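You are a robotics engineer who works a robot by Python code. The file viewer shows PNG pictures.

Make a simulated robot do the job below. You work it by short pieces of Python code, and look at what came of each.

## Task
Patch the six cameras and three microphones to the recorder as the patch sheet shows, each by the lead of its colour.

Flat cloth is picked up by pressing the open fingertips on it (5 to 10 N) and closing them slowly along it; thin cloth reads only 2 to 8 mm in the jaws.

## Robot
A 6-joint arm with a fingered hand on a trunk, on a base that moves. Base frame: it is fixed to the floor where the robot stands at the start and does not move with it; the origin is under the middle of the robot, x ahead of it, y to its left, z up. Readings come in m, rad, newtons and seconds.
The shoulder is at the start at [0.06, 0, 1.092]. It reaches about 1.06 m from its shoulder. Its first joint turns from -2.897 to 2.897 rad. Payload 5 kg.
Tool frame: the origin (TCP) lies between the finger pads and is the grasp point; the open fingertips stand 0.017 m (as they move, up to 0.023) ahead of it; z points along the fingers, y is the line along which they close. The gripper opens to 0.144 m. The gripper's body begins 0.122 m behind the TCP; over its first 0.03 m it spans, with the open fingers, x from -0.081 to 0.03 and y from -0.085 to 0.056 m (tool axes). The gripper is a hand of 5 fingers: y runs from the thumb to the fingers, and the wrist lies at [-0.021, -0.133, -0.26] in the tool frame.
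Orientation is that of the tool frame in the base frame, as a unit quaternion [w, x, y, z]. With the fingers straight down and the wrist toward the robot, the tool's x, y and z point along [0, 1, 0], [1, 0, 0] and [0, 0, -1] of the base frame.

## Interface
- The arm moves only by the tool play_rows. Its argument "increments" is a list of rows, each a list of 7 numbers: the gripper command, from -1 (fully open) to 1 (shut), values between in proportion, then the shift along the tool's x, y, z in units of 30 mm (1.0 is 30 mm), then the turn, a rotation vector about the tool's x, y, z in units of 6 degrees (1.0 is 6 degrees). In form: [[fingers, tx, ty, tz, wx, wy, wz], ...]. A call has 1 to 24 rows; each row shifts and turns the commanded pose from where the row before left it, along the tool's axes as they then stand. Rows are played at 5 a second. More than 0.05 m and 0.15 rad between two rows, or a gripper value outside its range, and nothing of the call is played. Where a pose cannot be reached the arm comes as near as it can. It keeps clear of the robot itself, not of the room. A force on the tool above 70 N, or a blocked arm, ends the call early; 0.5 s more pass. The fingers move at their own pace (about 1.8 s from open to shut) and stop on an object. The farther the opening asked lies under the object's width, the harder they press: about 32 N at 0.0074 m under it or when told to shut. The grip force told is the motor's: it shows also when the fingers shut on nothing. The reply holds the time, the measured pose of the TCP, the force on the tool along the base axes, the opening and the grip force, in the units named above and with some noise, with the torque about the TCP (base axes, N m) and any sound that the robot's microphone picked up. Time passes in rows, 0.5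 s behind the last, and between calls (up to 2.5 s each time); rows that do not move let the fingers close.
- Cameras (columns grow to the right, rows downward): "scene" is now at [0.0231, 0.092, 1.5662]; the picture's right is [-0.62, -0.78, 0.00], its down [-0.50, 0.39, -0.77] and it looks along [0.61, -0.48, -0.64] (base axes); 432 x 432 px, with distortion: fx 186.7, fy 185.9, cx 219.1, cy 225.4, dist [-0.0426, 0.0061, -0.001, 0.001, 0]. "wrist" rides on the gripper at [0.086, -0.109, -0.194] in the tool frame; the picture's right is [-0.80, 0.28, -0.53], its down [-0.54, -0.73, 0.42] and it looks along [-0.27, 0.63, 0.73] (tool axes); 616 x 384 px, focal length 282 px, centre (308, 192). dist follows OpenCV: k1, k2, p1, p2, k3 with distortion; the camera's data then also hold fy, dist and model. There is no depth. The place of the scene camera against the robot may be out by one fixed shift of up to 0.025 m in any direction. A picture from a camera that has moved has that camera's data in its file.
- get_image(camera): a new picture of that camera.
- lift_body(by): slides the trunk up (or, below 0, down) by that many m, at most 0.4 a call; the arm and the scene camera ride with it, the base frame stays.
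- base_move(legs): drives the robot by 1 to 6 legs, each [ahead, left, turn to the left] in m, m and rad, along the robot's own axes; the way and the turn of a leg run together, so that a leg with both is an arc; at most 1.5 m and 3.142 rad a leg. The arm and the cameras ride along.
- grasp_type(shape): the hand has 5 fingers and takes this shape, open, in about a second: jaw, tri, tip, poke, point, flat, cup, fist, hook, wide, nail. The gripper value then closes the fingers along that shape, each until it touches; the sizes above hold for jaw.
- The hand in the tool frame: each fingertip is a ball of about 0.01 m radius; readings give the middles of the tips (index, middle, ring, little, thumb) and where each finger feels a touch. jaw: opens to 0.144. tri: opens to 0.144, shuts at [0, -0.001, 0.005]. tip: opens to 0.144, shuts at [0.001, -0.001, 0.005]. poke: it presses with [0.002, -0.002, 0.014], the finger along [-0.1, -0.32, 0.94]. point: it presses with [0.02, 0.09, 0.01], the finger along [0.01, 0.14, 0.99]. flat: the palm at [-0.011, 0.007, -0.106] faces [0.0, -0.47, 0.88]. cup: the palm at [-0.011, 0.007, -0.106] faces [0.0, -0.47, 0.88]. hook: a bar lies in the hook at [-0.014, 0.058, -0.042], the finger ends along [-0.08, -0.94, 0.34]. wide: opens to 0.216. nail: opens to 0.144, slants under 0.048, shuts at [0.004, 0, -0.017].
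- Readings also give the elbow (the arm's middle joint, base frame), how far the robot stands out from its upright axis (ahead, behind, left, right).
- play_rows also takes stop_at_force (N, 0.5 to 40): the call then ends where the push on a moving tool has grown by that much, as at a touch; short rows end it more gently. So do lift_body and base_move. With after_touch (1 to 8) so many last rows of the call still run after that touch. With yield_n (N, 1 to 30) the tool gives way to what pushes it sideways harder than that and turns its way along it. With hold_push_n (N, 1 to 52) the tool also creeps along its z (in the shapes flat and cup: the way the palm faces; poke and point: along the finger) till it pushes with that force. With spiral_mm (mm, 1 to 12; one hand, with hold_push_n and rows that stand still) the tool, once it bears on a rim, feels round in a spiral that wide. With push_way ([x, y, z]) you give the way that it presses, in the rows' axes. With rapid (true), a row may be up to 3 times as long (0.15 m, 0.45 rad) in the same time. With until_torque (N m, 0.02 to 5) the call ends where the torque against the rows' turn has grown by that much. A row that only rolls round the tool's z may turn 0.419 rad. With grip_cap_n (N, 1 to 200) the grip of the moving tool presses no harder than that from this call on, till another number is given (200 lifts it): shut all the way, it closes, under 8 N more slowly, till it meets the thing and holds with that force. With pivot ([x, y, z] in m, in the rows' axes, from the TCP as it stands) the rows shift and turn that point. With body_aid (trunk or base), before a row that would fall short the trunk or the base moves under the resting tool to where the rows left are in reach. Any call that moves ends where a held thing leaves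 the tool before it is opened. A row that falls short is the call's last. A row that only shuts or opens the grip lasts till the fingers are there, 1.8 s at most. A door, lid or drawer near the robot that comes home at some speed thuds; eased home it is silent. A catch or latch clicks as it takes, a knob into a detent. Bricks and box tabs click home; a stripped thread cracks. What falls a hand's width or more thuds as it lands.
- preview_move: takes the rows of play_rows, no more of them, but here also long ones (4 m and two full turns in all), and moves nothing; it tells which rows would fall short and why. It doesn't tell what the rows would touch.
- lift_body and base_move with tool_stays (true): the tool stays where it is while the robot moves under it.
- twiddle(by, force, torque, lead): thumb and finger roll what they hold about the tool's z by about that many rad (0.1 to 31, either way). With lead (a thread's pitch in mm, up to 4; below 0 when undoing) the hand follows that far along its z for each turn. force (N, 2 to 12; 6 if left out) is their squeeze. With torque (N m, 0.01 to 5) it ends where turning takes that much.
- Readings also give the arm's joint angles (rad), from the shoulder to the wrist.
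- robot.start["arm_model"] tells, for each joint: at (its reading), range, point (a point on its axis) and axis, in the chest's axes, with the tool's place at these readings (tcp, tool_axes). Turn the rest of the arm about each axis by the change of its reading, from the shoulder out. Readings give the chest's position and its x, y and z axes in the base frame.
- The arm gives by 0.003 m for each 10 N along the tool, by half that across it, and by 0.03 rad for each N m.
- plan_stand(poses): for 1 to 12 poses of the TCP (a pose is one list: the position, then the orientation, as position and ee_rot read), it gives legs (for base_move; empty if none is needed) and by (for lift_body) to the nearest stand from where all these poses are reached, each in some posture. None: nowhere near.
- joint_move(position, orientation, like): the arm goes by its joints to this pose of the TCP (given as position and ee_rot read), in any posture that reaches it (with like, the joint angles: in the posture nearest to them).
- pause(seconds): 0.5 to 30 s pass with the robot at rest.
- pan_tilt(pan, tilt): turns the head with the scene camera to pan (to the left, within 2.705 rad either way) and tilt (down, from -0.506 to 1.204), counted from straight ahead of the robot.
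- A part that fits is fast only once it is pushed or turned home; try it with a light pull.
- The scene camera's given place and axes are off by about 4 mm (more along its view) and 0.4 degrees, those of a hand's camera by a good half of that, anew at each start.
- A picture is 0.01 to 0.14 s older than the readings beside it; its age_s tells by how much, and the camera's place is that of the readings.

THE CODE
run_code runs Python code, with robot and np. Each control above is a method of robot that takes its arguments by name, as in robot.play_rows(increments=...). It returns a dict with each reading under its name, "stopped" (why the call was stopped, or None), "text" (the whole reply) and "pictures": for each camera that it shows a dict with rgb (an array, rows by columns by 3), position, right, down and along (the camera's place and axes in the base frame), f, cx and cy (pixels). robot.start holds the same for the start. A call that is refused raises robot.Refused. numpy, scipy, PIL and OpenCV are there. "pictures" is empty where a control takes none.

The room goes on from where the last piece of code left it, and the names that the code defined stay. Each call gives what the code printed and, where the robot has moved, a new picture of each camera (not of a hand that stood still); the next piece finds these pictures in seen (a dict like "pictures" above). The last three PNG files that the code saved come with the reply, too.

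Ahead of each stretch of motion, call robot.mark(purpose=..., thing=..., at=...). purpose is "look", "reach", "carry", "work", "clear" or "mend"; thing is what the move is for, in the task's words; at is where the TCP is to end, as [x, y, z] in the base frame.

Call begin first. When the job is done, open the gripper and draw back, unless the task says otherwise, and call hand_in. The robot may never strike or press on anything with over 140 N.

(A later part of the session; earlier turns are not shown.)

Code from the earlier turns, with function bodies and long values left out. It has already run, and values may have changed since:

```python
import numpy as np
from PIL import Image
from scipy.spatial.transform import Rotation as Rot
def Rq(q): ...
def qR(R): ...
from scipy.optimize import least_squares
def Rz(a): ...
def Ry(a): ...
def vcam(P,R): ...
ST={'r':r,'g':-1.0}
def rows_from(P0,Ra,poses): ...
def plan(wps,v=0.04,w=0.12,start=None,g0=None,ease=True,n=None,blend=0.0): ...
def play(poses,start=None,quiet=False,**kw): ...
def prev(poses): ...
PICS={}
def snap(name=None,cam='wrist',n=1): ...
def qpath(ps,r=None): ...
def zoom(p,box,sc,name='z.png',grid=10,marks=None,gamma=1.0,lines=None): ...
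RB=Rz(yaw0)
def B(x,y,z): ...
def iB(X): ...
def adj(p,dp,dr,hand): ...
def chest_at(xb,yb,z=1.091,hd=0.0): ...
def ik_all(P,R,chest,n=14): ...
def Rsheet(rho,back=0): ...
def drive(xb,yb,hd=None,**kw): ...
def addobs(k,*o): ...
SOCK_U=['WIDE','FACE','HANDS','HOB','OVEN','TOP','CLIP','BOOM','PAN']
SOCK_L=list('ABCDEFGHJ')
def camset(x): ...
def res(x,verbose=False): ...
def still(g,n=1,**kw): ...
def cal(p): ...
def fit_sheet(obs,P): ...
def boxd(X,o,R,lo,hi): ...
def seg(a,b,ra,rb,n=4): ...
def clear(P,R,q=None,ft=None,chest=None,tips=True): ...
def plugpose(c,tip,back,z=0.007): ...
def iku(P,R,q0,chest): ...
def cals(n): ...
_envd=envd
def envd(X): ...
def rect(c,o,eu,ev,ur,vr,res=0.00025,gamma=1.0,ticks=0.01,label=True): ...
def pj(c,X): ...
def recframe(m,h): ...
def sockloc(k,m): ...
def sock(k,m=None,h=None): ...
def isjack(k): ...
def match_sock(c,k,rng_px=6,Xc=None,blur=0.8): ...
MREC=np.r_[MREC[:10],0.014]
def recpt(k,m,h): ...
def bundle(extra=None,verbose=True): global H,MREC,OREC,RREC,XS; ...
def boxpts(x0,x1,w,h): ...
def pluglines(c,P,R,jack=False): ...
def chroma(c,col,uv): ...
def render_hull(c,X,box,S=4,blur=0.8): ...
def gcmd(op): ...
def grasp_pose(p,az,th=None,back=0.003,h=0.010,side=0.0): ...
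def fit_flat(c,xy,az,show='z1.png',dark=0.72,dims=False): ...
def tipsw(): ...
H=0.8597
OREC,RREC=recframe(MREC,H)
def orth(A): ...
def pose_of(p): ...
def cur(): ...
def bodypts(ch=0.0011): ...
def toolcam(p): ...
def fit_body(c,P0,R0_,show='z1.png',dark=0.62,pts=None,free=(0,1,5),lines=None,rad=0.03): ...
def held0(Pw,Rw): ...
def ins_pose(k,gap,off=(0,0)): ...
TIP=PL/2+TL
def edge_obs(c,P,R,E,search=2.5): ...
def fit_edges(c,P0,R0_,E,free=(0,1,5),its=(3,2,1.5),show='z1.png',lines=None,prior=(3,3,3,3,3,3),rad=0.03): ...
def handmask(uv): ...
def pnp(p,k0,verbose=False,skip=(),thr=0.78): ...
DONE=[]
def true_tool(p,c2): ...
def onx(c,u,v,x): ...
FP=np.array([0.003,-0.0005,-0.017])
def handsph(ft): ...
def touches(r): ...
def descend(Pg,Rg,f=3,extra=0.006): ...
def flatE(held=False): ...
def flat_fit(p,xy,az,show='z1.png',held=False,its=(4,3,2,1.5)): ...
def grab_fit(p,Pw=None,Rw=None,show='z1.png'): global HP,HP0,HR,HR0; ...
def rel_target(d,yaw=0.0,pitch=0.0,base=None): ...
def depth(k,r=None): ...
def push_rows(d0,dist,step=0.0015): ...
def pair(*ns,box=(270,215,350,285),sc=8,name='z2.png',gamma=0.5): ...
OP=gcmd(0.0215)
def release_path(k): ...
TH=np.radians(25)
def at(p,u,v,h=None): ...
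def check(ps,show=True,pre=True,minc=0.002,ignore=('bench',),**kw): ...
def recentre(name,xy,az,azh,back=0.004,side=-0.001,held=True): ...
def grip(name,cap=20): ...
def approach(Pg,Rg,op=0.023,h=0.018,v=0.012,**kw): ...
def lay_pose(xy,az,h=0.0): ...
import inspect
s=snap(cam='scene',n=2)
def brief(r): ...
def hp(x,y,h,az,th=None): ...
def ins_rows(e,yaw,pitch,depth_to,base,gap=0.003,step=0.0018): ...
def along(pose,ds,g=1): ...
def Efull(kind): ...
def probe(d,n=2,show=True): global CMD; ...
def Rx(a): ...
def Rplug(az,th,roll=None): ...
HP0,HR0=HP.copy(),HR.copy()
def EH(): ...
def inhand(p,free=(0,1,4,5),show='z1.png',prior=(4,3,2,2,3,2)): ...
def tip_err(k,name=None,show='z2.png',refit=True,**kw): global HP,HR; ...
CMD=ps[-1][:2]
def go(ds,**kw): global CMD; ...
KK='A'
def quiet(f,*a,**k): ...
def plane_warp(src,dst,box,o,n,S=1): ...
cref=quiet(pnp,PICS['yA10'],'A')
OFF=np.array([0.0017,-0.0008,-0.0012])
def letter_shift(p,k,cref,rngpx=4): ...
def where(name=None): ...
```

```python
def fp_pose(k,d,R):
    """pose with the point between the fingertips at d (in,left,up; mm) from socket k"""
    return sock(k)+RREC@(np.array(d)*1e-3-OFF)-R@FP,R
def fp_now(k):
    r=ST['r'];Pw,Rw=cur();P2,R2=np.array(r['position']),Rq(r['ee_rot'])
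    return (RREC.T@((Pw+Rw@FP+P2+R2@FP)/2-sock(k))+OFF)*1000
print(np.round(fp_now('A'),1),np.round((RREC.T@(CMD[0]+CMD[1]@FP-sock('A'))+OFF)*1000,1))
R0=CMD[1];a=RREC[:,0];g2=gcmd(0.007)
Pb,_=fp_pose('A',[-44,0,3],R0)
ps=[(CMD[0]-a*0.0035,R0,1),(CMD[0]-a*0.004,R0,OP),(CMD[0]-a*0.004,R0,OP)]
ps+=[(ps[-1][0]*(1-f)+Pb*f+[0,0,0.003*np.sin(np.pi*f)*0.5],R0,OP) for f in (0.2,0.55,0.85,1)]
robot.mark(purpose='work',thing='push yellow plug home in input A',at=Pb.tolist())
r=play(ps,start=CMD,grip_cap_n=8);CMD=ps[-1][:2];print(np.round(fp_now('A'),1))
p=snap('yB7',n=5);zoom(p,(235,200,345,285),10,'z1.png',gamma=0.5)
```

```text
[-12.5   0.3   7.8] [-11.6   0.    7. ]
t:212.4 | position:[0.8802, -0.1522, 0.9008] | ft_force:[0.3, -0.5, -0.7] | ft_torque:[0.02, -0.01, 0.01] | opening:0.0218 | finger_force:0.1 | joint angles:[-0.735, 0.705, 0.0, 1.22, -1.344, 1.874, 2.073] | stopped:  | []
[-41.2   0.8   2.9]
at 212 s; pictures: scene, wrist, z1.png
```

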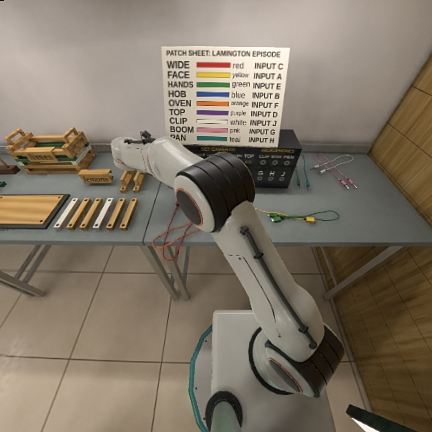

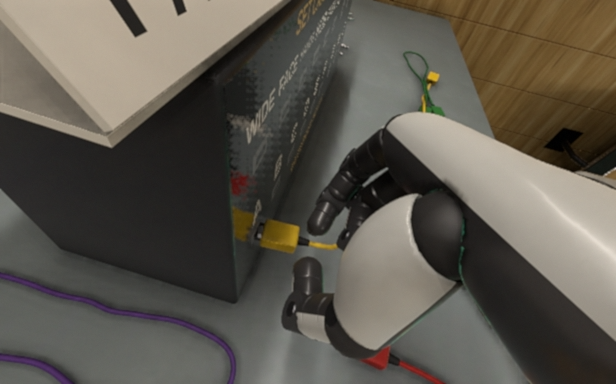

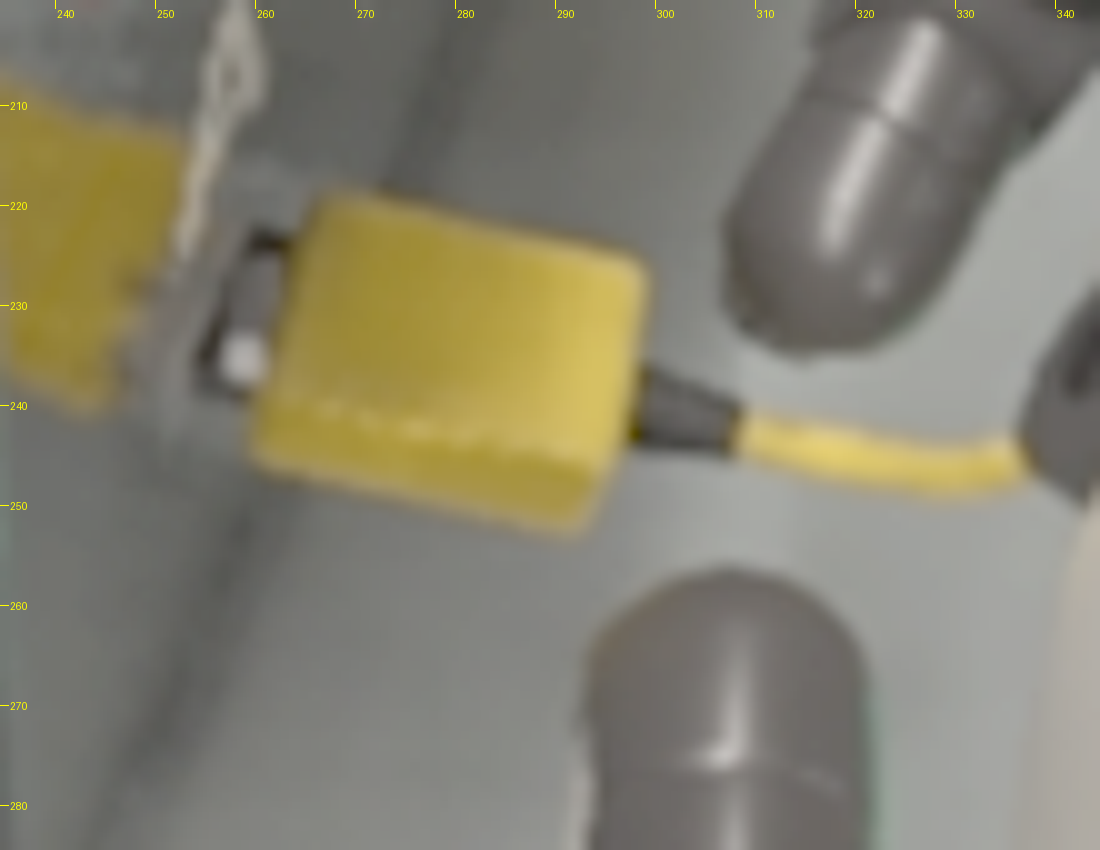

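```python
C0=CMD;g2=gcmd(0.005)
def gof(ds,**kw):
    """rows at offsets (in,left,up,g) from C0"""
    global CMD
    ps=[(C0[0]+RREC@np.array(d[:3])*1e-3,C0[1],d[3]) for d in ds]
    r=play(ps,start=CMD,quiet=True,**kw);CMD=ps[-1][:2]
    F=RREC.T@np.array(r.get('mean force',r['ft_force']))
    print(np.round(ds[-1],2),'F',np.round(F,1),'FP',np.round(fp_now(KK),1),[l for l in r['text'].split('\n') if 'heard' in l or 'touch:' in l],(r['stopped'] or '')[:40],r['finger_force'],r['opening'])
    return r
gof([[-2.5,-0.5,0,gcmd(0.014)],[-2.5,-0.5,0,g2],[-1,-0.5,0,g2],[1.5,-0.5,0,g2],[4,-0.5,0,g2],[6,-0.5,0,g2],[8,-0.5,0,g2],[8,-0.5,0,g2],[8,-0.5,0,g2]])
p=snap('yB8',n=5);pair('yB7','yB8',box=(245,210,335,275),sc=9,gamma=0.45)
```

```text
[ 8.   -0.5   0.    0.93] F [-8.4  0.5 -0.7] FP [-37.7  -1.3   3. ] ['touch: [-, -, -, -, [0.0094, -0.008, -0.007]]']  0.0 0.0054
at 215 s; pictures: scene, wrist, z2.png
```

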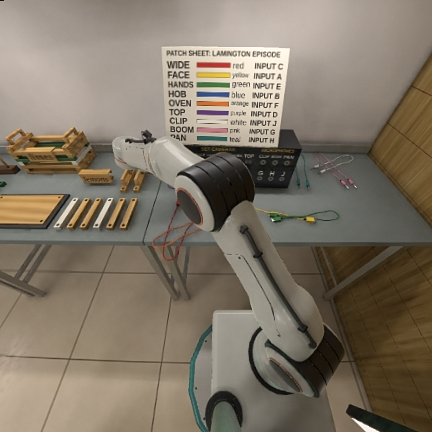

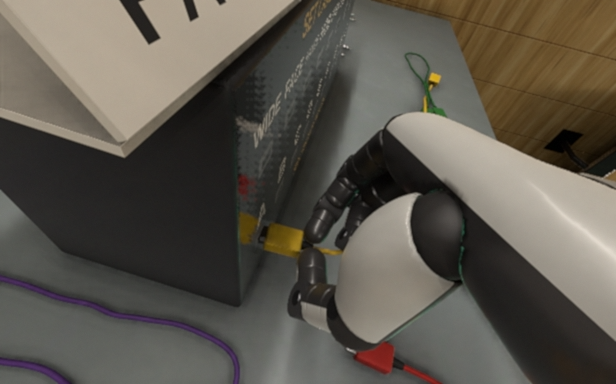

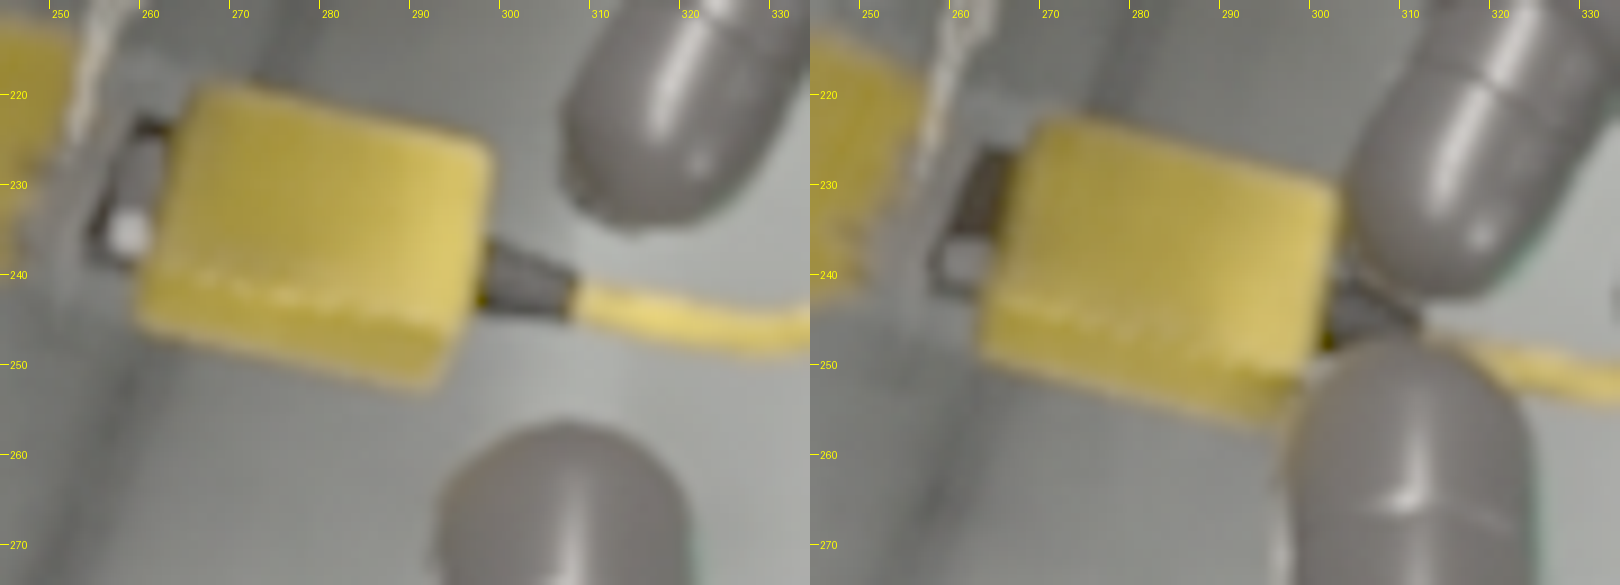

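```python
r=gof([[x,-0.5,0,g2] for x in (9.5,11,12.5,14,15.5,15.5,15.5)],stop_at_force=15)
p=snap('yB9',n=5);pair('yB8','yB9',box=(245,210,335,275),sc=9,gamma=0.45);print(r['text'][-200:])
```

```text
[15.5  -0.5   0.    0.93] F [-12.7   1.7  -1.4] FP [-32.1   0.1   2.9] ['touch: [-, -, -, -, [0.0112, -0.0081, -0.0062]]']  0.2 0.0061
0.319, 0.504, 0.319]
chest position: [0.1606, -0.2312, 0.9846]
chest axes: [[0.9556, -0.2947, -0.0004], [0.2947, 0.9556, -0.0018], [0.0009, 0.0016, 1.0]]
head pan, tilt: [0.002, 0.901]
stops so far: 1
at 217 s; pictures: scene, wrist, z2.png
```

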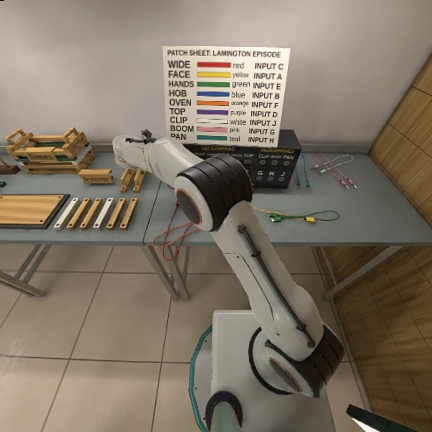

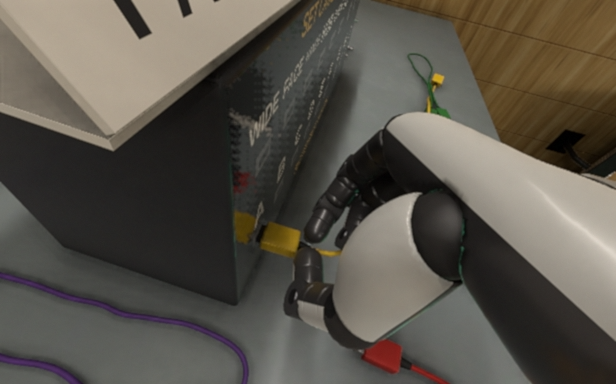

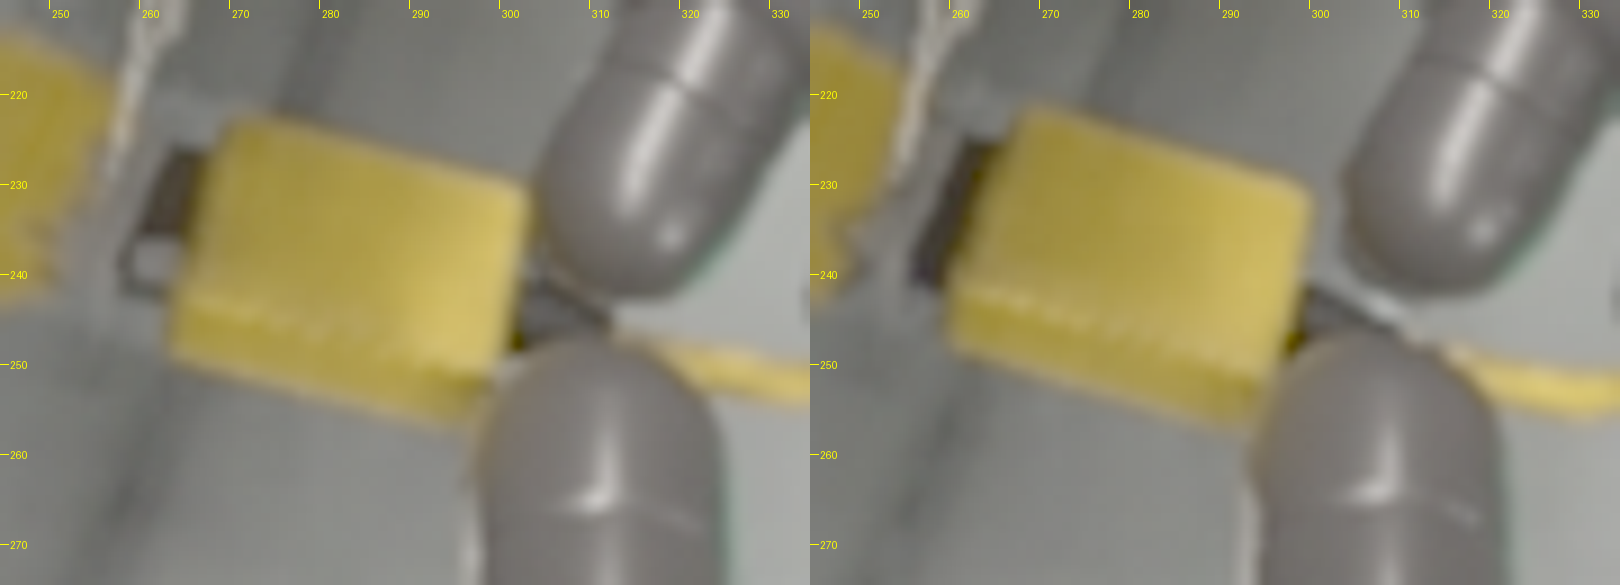

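```python
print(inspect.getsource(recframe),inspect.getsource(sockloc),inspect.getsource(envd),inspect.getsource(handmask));print(np.round(MREC,4))
for n in('yB4','yB5','yB6','yB7','yB8','yB9'):
    c,d,q_,T=letter_shift(PICS[n],'A',cref,rngpx=14);print(n,np.round(d,1),round(q_,2))
s_=snap(cam='scene',n=6)
W=Image.new('RGB',(1500,700));W.paste(zoom(s,(150,35,310,200),4,None,gamma=0.7),(0,0));W.paste(zoom(s_,(150,35,310,200),4,None,gamma=0.7),(700,0));W.save('z1.png')
```

```text
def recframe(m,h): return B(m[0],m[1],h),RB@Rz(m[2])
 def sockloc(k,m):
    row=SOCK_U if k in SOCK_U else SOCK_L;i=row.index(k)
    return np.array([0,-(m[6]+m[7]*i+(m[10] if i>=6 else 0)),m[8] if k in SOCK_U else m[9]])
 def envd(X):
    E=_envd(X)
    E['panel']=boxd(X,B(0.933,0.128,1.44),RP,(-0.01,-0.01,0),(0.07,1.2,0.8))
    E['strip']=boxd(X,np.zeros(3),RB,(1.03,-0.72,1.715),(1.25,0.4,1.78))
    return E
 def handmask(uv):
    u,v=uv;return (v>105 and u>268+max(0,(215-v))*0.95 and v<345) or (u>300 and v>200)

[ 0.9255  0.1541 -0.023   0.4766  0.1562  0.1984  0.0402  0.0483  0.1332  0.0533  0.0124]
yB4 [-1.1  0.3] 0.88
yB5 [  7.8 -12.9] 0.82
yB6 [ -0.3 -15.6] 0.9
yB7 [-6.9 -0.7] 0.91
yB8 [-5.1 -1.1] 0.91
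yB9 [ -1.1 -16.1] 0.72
at 217 s; pictures: z1.png
```

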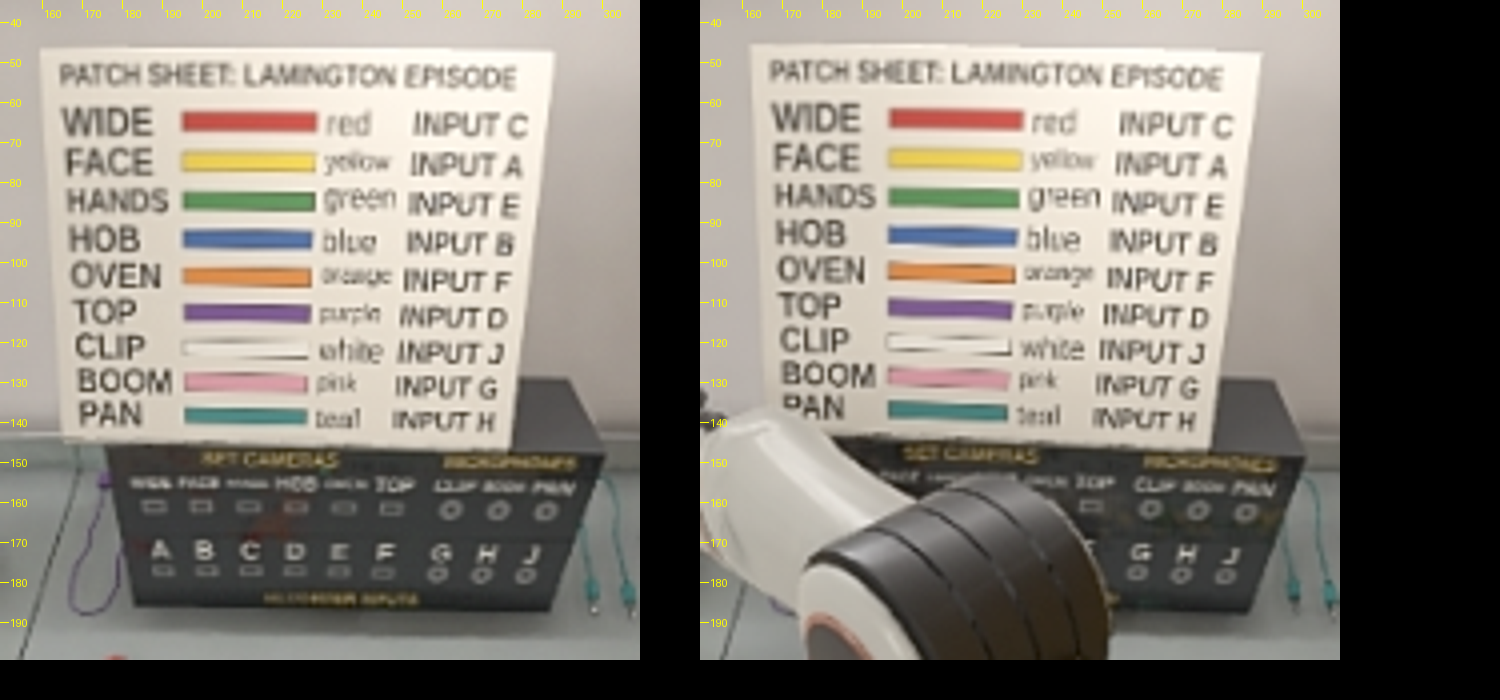

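```python
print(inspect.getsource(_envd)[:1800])
MREC_START=MREC.copy()
MREC=MREC.copy();MREC[0]-=0.0017;MREC[1]+=0.0008;MREC[8]+=0.0012;MREC[9]+=0.0012
MREC0=MREC.copy()   # where the recorder stood at the start, in the readings' frame
cref=dict(cref);cref['position']=cref['position']-RREC@OFF;OFF=np.zeros(3);CREF_REC=recframe(MREC,H)
def set_rec(m):
    global MREC,OREC,RREC
    MREC=np.array(m);OREC,RREC=recframe(MREC,H)
def rec_moved(m,dl,dr,dy=0):
    """left end back by dl, right end back by dr, sideways dy"""
    m=np.array(m);a=-(dl-dr)/m[3];m[0]+=dl;m[2]+=a;m[1]+=dy;return m
def refit_rec(p,rngs=(5,3),thr=0.75,sig=(0.01,0.004,0.004)):
    c=cal(p);m0=MREC.copy()
    for rg in rngs:
        obs=[]
        for k in SOCK_U+SOCK_L:
            u=pj(c,sock(k))[0]
            if k in DONE or k==globals().get('BUSY') or (sock(k)-c['position'])@c['along']<0.03 or handmask(u+[8,0]): continue
            o=match_sock(c,k,rng_px=rg)
            if o and o[1]>thr: obs.append((k,o[0]))
        U=np.array([u for _,u in obs])
        def f(x):
            m=rec_moved(m0,*x[:3]*1e-3);X=np.array([sock(k,m) for k,_ in obs])
            return np.r_[((pj(adj(c,x[3:6]*1e-3,x[6:]*1e-3,True),X)-U)/0.25).ravel(),x[:3]*1e-3/np.array(sig),x[3:6]/0.7,x[6:]/2.0]
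        o=least_squares(f,np.zeros(9),loss='cauchy');set_rec(rec_moved(m0,*o.x[:3]*1e-3))
        print(len(obs),[k for k,_ in obs],np.round(o.x,1),'rms',np.round(np.sqrt(np.mean(o.fun[:2*len(obs)]**2))*0.25,2))
    d=MREC-MREC0;print('recorder since start: left end',np.round(d[:2]*1000,1),'right end',round((d[0]+d[2]*MREC[3])*1000,1),'yaw',round(np.degrees(d[2]),2))
set_rec(rec_moved(MREC0,0.013,-0.0005,0.002));BUSY='A'
p=snap('yB9',n=8);refit_rec(p)
c=cal(p);zoom(c,(215,10,365,270),4,'z1.png',gamma=0.5,marks=[pj(c,sock(k))[0] for k in SOCK_U+SOCK_L])
```

```text
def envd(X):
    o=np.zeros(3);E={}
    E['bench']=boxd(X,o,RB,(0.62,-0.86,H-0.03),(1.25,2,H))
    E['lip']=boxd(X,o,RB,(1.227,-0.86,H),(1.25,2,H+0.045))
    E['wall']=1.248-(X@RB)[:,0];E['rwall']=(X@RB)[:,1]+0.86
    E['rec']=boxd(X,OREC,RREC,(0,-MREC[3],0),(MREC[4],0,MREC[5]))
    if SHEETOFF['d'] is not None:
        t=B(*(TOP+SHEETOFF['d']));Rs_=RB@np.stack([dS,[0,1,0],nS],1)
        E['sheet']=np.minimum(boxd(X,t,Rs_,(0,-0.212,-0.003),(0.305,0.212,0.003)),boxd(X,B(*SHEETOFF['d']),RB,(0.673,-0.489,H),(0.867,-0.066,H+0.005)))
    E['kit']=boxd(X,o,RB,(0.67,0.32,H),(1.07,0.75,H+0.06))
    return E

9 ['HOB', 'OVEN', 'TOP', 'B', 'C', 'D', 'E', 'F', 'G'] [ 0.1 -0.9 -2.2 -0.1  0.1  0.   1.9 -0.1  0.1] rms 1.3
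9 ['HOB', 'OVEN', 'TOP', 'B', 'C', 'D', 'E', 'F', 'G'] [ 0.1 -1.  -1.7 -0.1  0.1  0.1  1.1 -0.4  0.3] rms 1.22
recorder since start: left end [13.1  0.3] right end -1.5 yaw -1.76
at 217 s; pictures: z1.png
```

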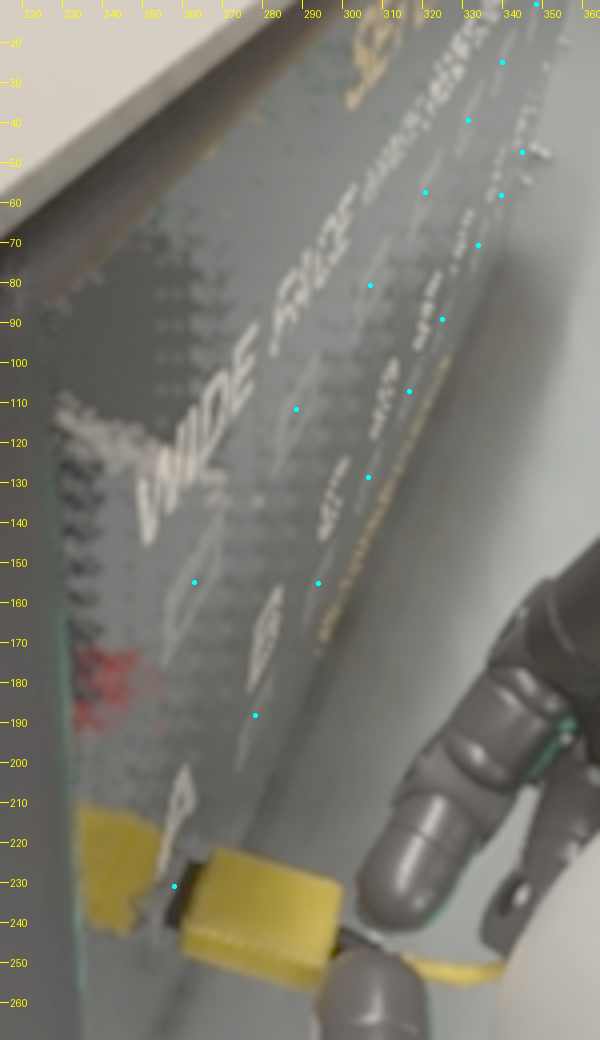

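```python
P0,R0=CMD;ft=np.array(ST['r']['fingertips']);piv=P0+R0@ft[4];a=RREC[:,0]
def yawed(f,back): Q=Rz(np.radians(8)*f);return piv+Q@(P0-piv)-a*back,Q@R0
ps=[(*yawed(0.25,0.004),g2),(*yawed(0.65,0.005),g2),(*yawed(1,0.005),g2),(*yawed(1,0.003),g2),(*yawed(1,0.0015),g2),(*yawed(1,0.0015),g2),(*yawed(1,0.0015),g2)]
if check(ps,pre=False):
    r=play(ps,start=CMD);CMD=ps[-1][:2];print(np.round(RREC.T@np.array(r['mean force']),1),np.round(fp_now('A'),1))
p=snap('yB10',n=5);pair('yB9','yB10',box=(245,205,335,275),sc=9,gamma=0.45)
```

```text
7 rows; ikerr 0.0 max dq 0.07 end q [-0.72  0.66  1.3  -1.32  1.71  2.07] {'bench': (0.046, 6), 'rec': (0.026, 4), 'sheet': (0.051, 0)}
t:219.0 | position:[0.8905, -0.1544, 0.8998] | ft_force:[-8.1, 1.9, 0.0] | mean force:[-7.97, 2.83, -0.94] | ft_torque:[-0.01, -0.09, 0.05] | opening:0.0037 | finger_force:0.0 | joint angles:[-0.724, 0.649, 0.0, 1.314, -1.316, 1.703, 2.08] | stopped:  | ['touch: [[0.0094, 0.008, -0.0067], -, -, -, [0.0111, -0.0075, -0.0062]]']
[-8.5 -0.1 -0.9] [-42.4  -1.5   3. ]
at 219 s; pictures: scene, wrist, z2.png
```

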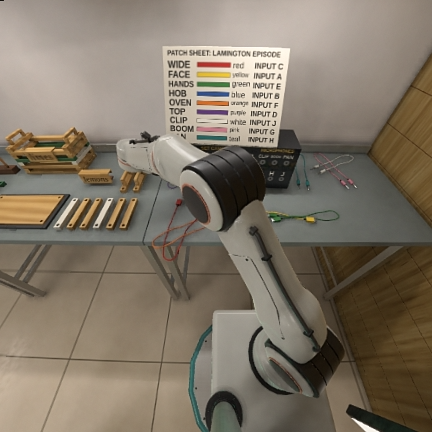

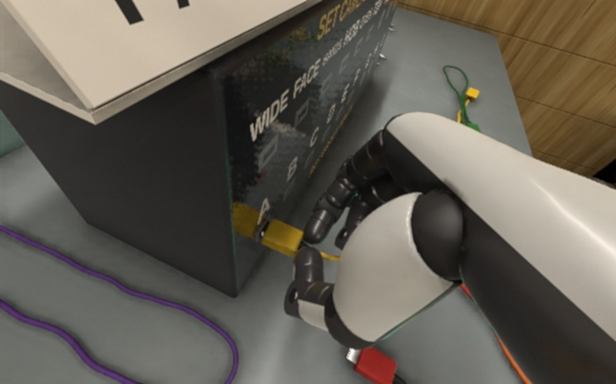

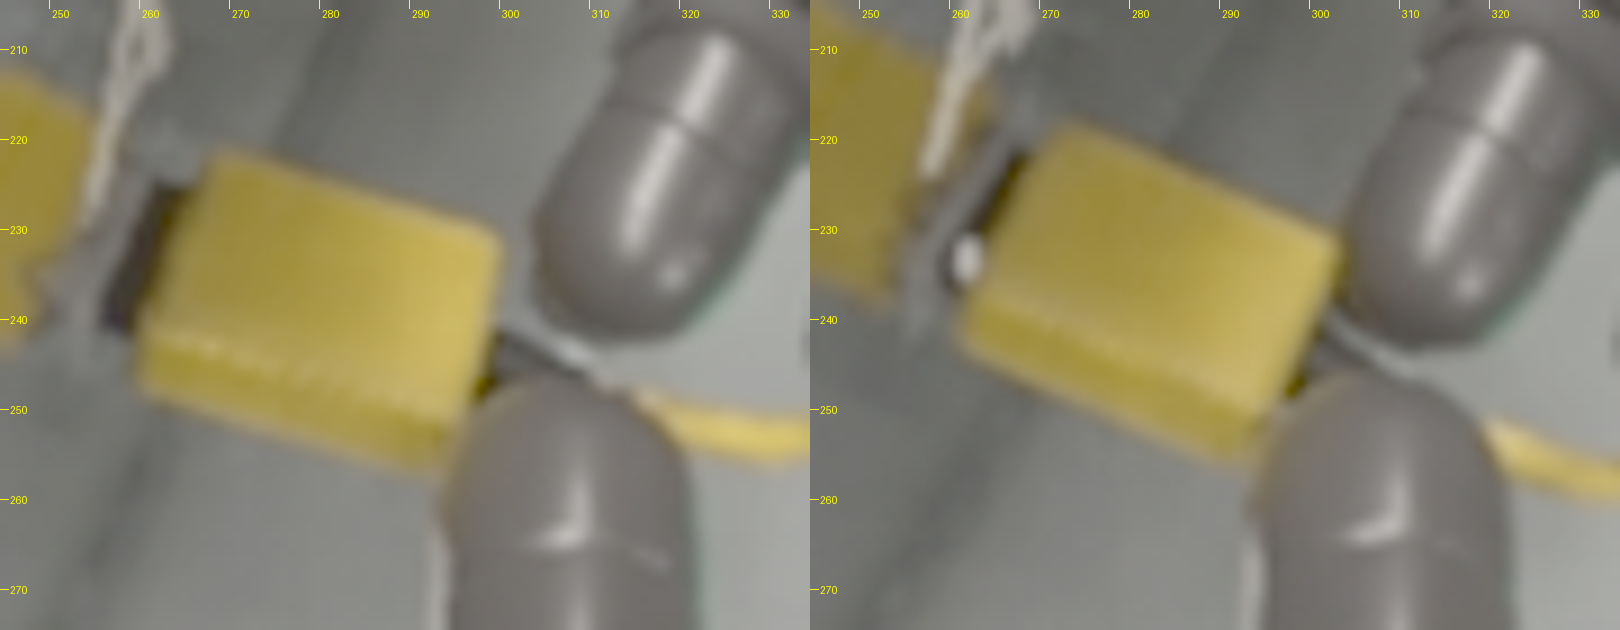

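```python
C0=CMD
r=gof([[6,0,0,g2],[6,0,0,g2],[2,0,0,g2],[2,0,0,g2],[2,0,0,g2]])
p=snap('yB11',n=5);pair('yB10','yB11',box=(245,205,335,275),sc=9,gamma=0.45);print(r['text'][-200:])
```

```text
[2.   0.   0.   0.93] F [-3.8 -0.4 -1. ] FP [-37.8  -3.    2.7] ['touch: [-, -, -, -, [0.0112, -0.0073, -0.0071]]']  0.2 0.0054
, 0.319, 0.489, 0.319]
chest position: [0.1611, -0.2317, 0.9847]
chest axes: [[0.9555, -0.295, -0.0009], [0.295, 0.9555, -0.0016], [0.0013, 0.0012, 1.0]]
head pan, tilt: [0.002, 0.901]
stops so far: 1
at 220 s; pictures: scene, wrist, z2.png
```

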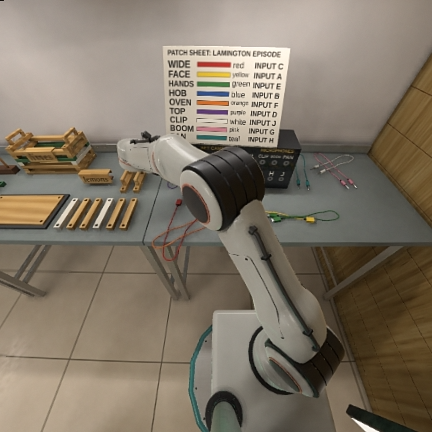

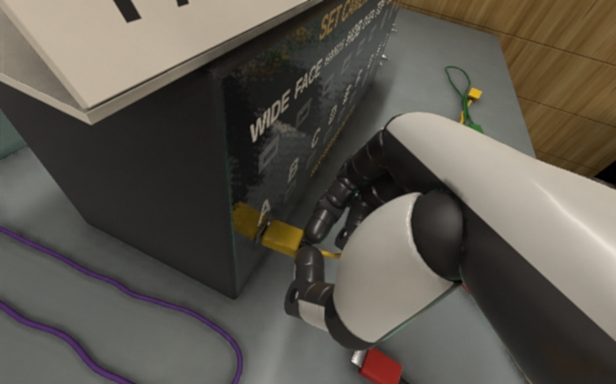

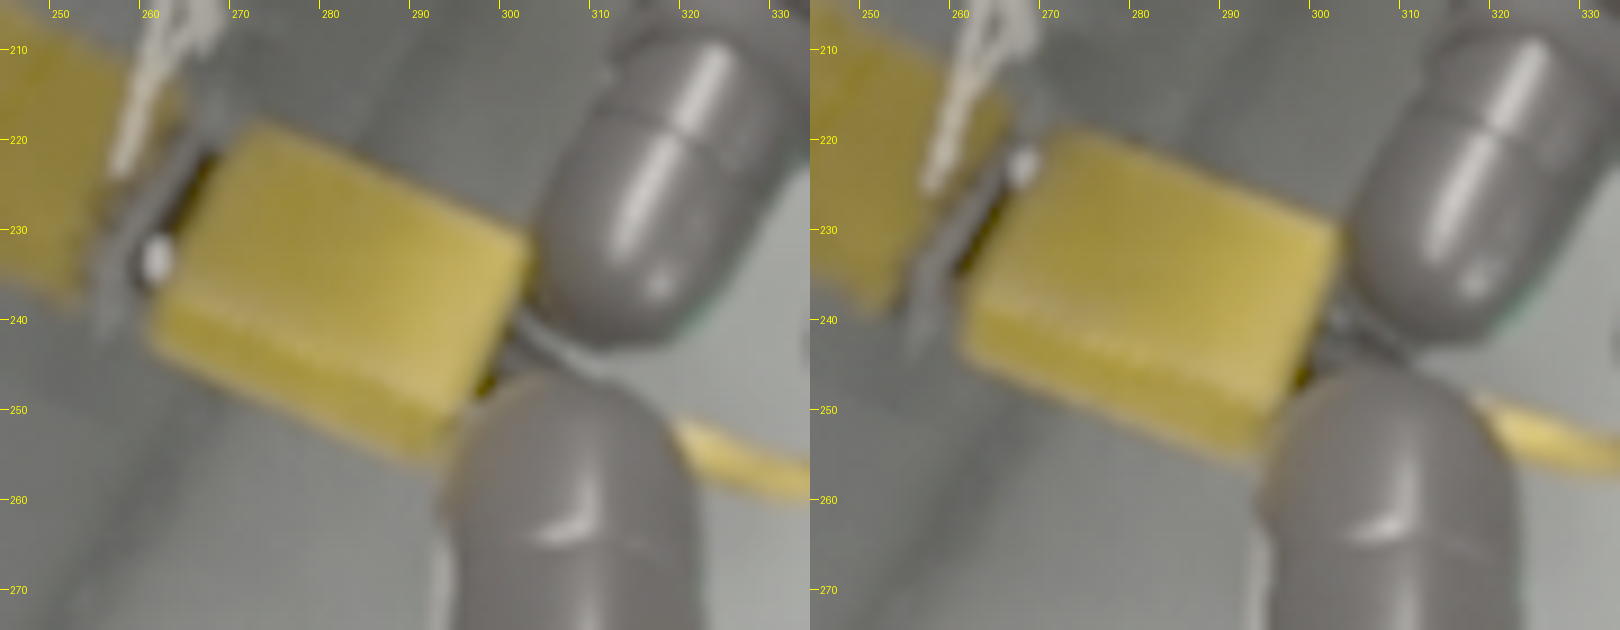

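```python
set_rec(rec_moved(MREC,0.0045,0,0));C0=(CMD[0]-RREC[:,0]*0.0018,CMD[1])
r=gof([[-4,0.7,0.5,g2],[-6,0.7,0.5,g2],[-6,0.7,0.5,g2],[18,0.7,0.5,g2],[-2,0.7,0.5,g2],[-2,0.7,0.5,g2],[-2,0.7,0.5,g2]])
p=snap('yB12',n=5);pair('yB11','yB12',box=(235,195,335,275),sc=8,gamma=0.45);print(r['text'][-200:])
```

```text
[-2.    0.7   0.5   0.93] F [-0.4 -0.3 -0.3] FP [-43.7  -2.3   2.3] []  0.1 0.0053
0.319, 0.491, 0.319]
chest position: [0.1607, -0.2326, 0.9847]
chest axes: [[0.9555, -0.2949, -0.0011], [0.2949, 0.9555, -0.0016], [0.0015, 0.0012, 1.0]]
head pan, tilt: [0.002, 0.901]
stops so far: 1
at 222 s; pictures: scene, wrist, z2.png
```

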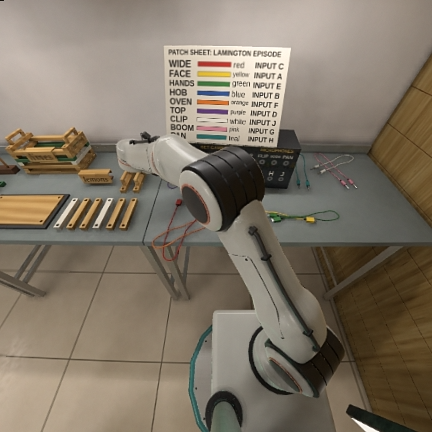

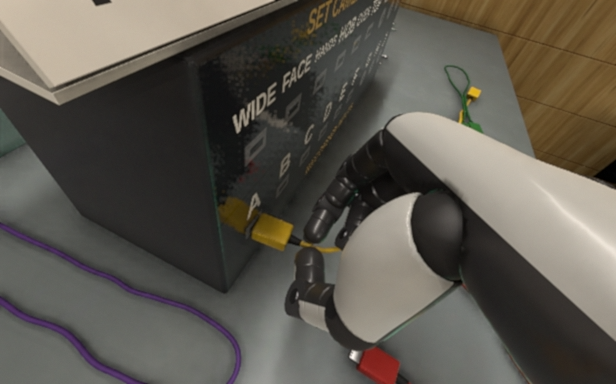

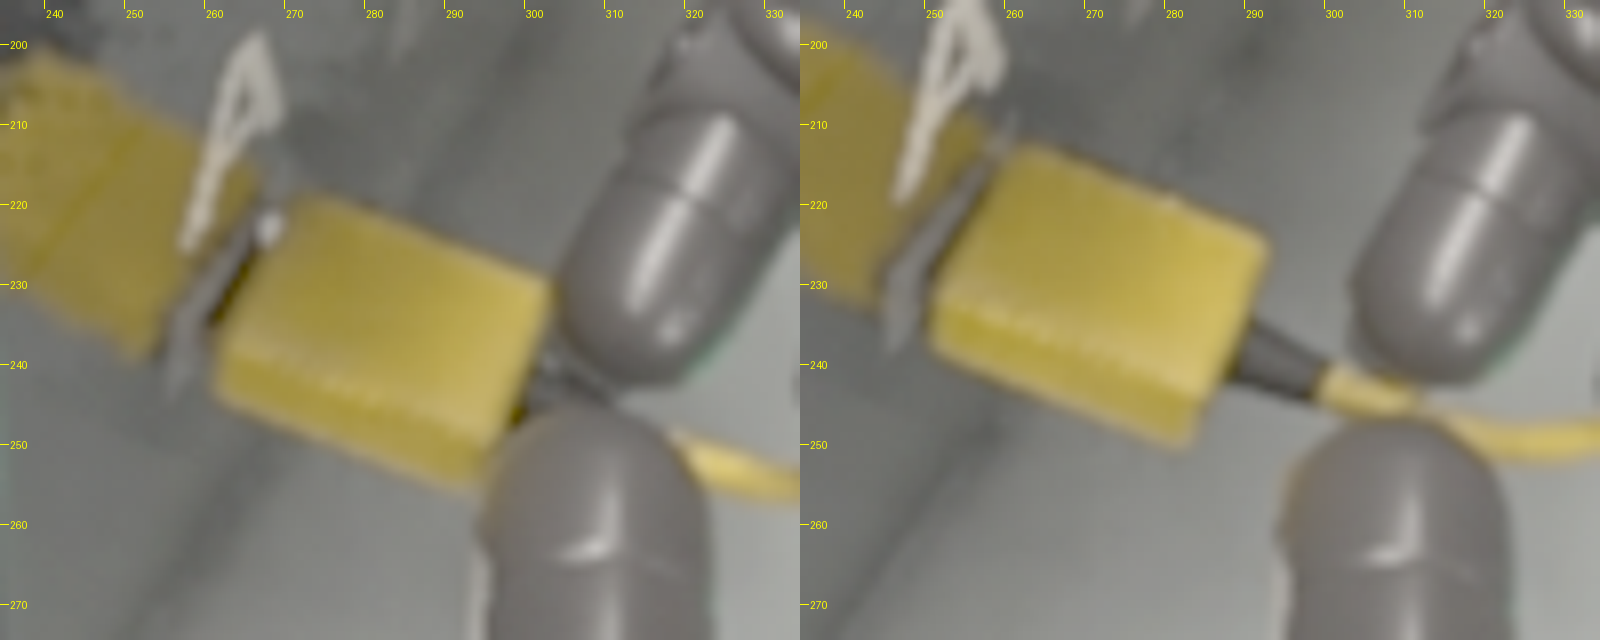

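```python
set_rec(rec_moved(MREC,0.0065,0,0))
p=snap('yB12',n=10);refit_rec(p,rngs=(5,3,2),thr=0.8)
c2=pnp(p,'A',skip=('A',))
EF=[((12,-9.7,5.75),(-12,-9.7,5.75),14),((13.6,-7,5.75),(13.6,7,5.75),9),((-13.6,-8,5.75),(-13.6,8,5.75),9),((12,9.0,-5.75),(-12,9.0,-5.75),12)]
P_,R_,info=fit_edges(c2,sock('A')-RREC[:,0]*0.0165,RREC,EF,free=(0,1,4,5),show='z1.png',its=(4,3,2,1.5),prior=(6,)*6)
print('centre',np.round(RREC.T@(P_-sock('A'))*1000,1),np.round(np.degrees(Rot.from_matrix(RREC.T@R_).as_rotvec()),1),info)
W=Image.new('RGB',(1600,1100))
for i,n in enumerate(['w32','w33','w34','w35']): W.paste(zoom(PICS[n],(255,205,345,270),8,None,gamma=0.42),((i%2)*800,(i//2)*550))
W.save('z2.png')
```

```text
10 ['HOB', 'OVEN', 'TOP', 'B', 'C', 'D', 'E', 'F', 'H', 'J'] [ 0.1 -1.5  1.3  0.  -0.2 -0.1 -0.1  0.  -0.3] rms 0.15
10 ['HOB', 'OVEN', 'TOP', 'B', 'C', 'D', 'E', 'F', 'H', 'J'] [-0.  -1.6  1.5  0.  -0.2 -0.1 -0.2  0.2 -0.5] rms 0.14
10 ['HOB', 'OVEN', 'TOP', 'B', 'C', 'D', 'E', 'F', 'H', 'J'] [-0.  -1.6  1.6 -0.  -0.1 -0.1 -0.3  0.2 -0.5] rms 0.15
recorder since start: left end [24.1  1.9] right end -3.2 yaw -3.28
pnp 10 shift [0.  0.4 0.5] rot [-0.7  0.3 -0.8] rms 0.14 {}
centre [-16.5  -0.4   0. ] [-0.  -2.7  6.4] {0: 0.09, 1: 0.0, 2: -0.27, 3: -0.1}
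at 222 s; pictures: z1.png, z2.png
```

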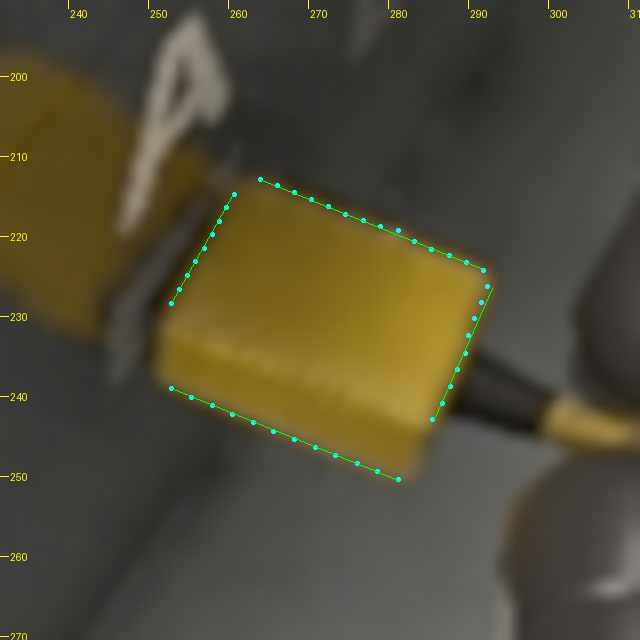

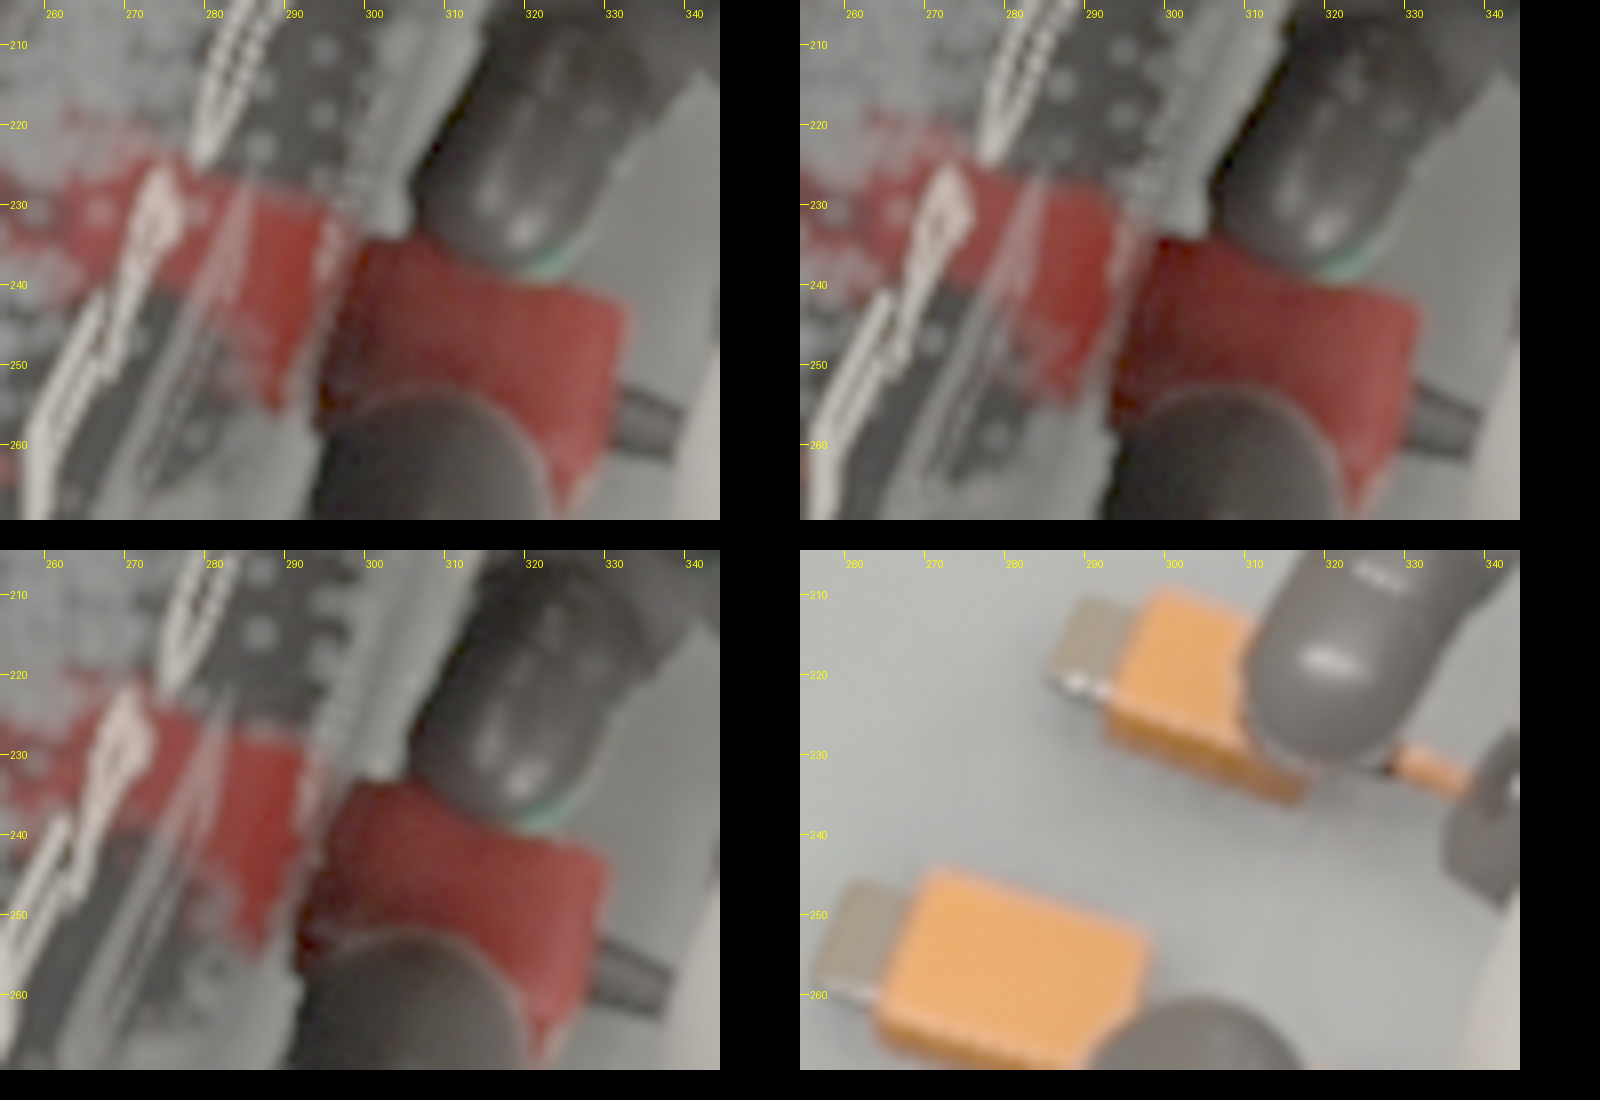

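```python
def plug_in(k,name=None,show='z1.png',x0=-0.0165):
    global BUSY
    BUSY=k;p=snap(name,n=6);c2=pnp(p,k,skip=(k,))
    P_,R_,info=fit_edges(c2,sock(k)+RREC[:,0]*x0,RREC,EF,free=(0,1,4,5),show=show,its=(4,3,2,1.5),prior=(6,)*6)
    ctr=RREC.T@(P_-sock(k))*1000;Pt,Rt=true_tool(p,c2)
    print('plug centre',np.round(ctr,1),np.round(np.degrees(Rot.from_matrix(RREC.T@R_).as_rotvec()),1),info,'FP',np.round(RREC.T@(Pt+Rt@FP-sock(k))*1000,1));return ctr
Pt,Rt=true_tool(p,c2);print(np.round(RREC.T@(Pt+Rt@FP-sock('A'))*1000,1),np.round(np.degrees(Rot.from_matrix(RREC.T@Rt@(RB.T@Rplug(0,TH)).T).as_rotvec()),1))
Q=Rz(np.radians(-1.5));fp=CMD[0]+CMD[1]@FP
C0=(fp+RREC@np.array([0.0085,0.0022,0])-Q@CMD[1]@FP,Q@CMD[1])   # about at contact
r=gof([[-6,0,0,g2],[-4,0,0,1],[-3,0,0,1],[-1,0,0,1],[1,0,0,1],[1,0,0,1],[1,0,0,1]],grip_cap_n=3)
plug_in('A','yB13');
```

```text
[-49.7  -5.    2.7] [0.3 0.1 8.2]
[1 0 0 1] F [-7.3 -0.7  0.1] FP [-44.   -3.4   3.1] ['touch: [[0.0045, 0.0024, -0.0121], -, -, -, [0.0056, -0.0014, -0.0115]]']  2.9 0.0
pnp 9 shift [0.7 0.9 0.8] rot [-2.1 -1.8  0. ] rms 0.16 {}
plug centre [-16.5   0.9   0. ] [ 0.  -2.1  3.3] {0: 0.04, 1: 0.05, 2: -0.27, 3: -0.05} FP [-43.3  -2.3   4.5]
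at 224 s; pictures: scene, wrist, z1.png
```

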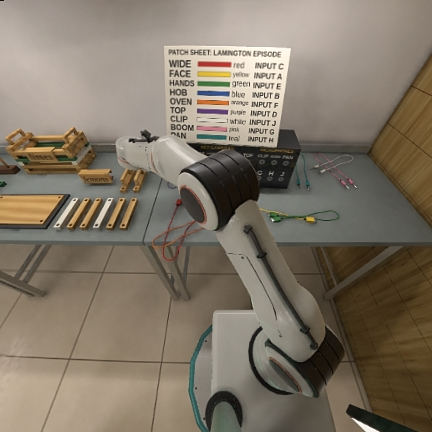

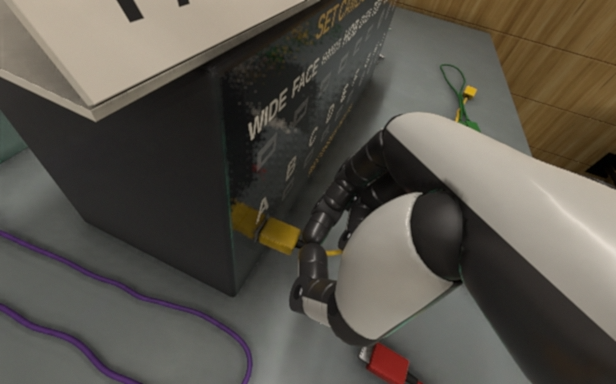

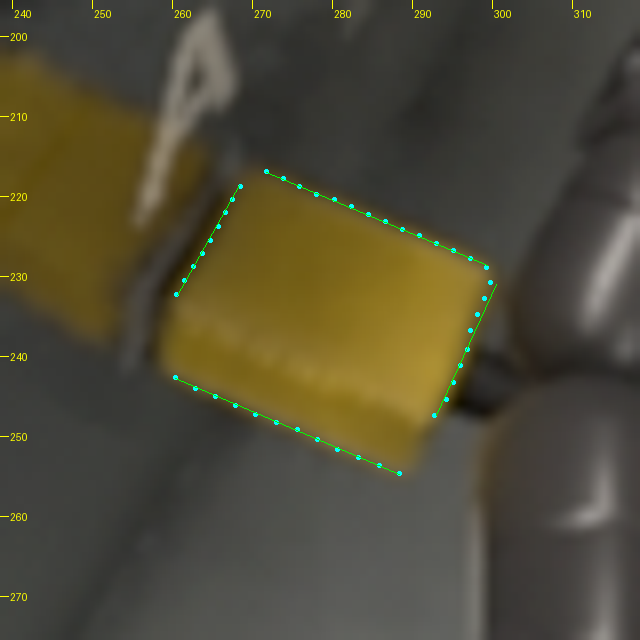

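```python
r=gof([[-6,0.8,-0.5,g2],[-8,0.8,-0.5,g2],[17,1.5,-0.5,g2],[-3,1.2,-0.5,g2],[-3,1.2,-0.5,g2],[-3,1.2,-0.5,g2]],grip_cap_n=8)
print(r['text'][-150:])
set_rec(rec_moved(MREC,0.005,-0.0006,0.0004));p=snap(n=6);refit_rec(p,rngs=(6,),thr=0.8,sig=(0.01,0.002,0.001))
plug_in('A','yB14');
```

```text
[-3.    1.2  -0.5   0.93] F [-0.6 -0.  -0.2] FP [-43.2  -2.4   1.7] ['heard: snap']  0.0 0.0062
6]
chest axes: [[0.9555, -0.295, -0.0012], [0.295, 0.9555, -0.0016], [0.0016, 0.0012, 1.0]]
head pan, tilt: [0.002, 0.901]
heard: snap
stops so far: 1
10 ['HOB', 'OVEN', 'TOP', 'B', 'C', 'D', 'E', 'F', 'H', 'J'] [ 1.   0.7  0.3  0.2 -0.9 -0.3 -0.8 -0.3  0.8] rms 0.2
recorder since start: left end [30.   2.6] right end -3.0 yaw -3.98
pnp 10 shift [ 0.1 -0.3  0.9] rot [-0.4 -0.2  0.6] rms 0.2 {'H': [-0.2, 0.6]}
plug centre [-16.4   0.2   0. ] [ 0.  -1.7  4.5] {0: 0.03, 1: 0.07, 2: -0.14, 3: -0.01} FP [-48.1  -4.6   2.4]
at 225 s; pictures: scene, wrist, z1.png
```

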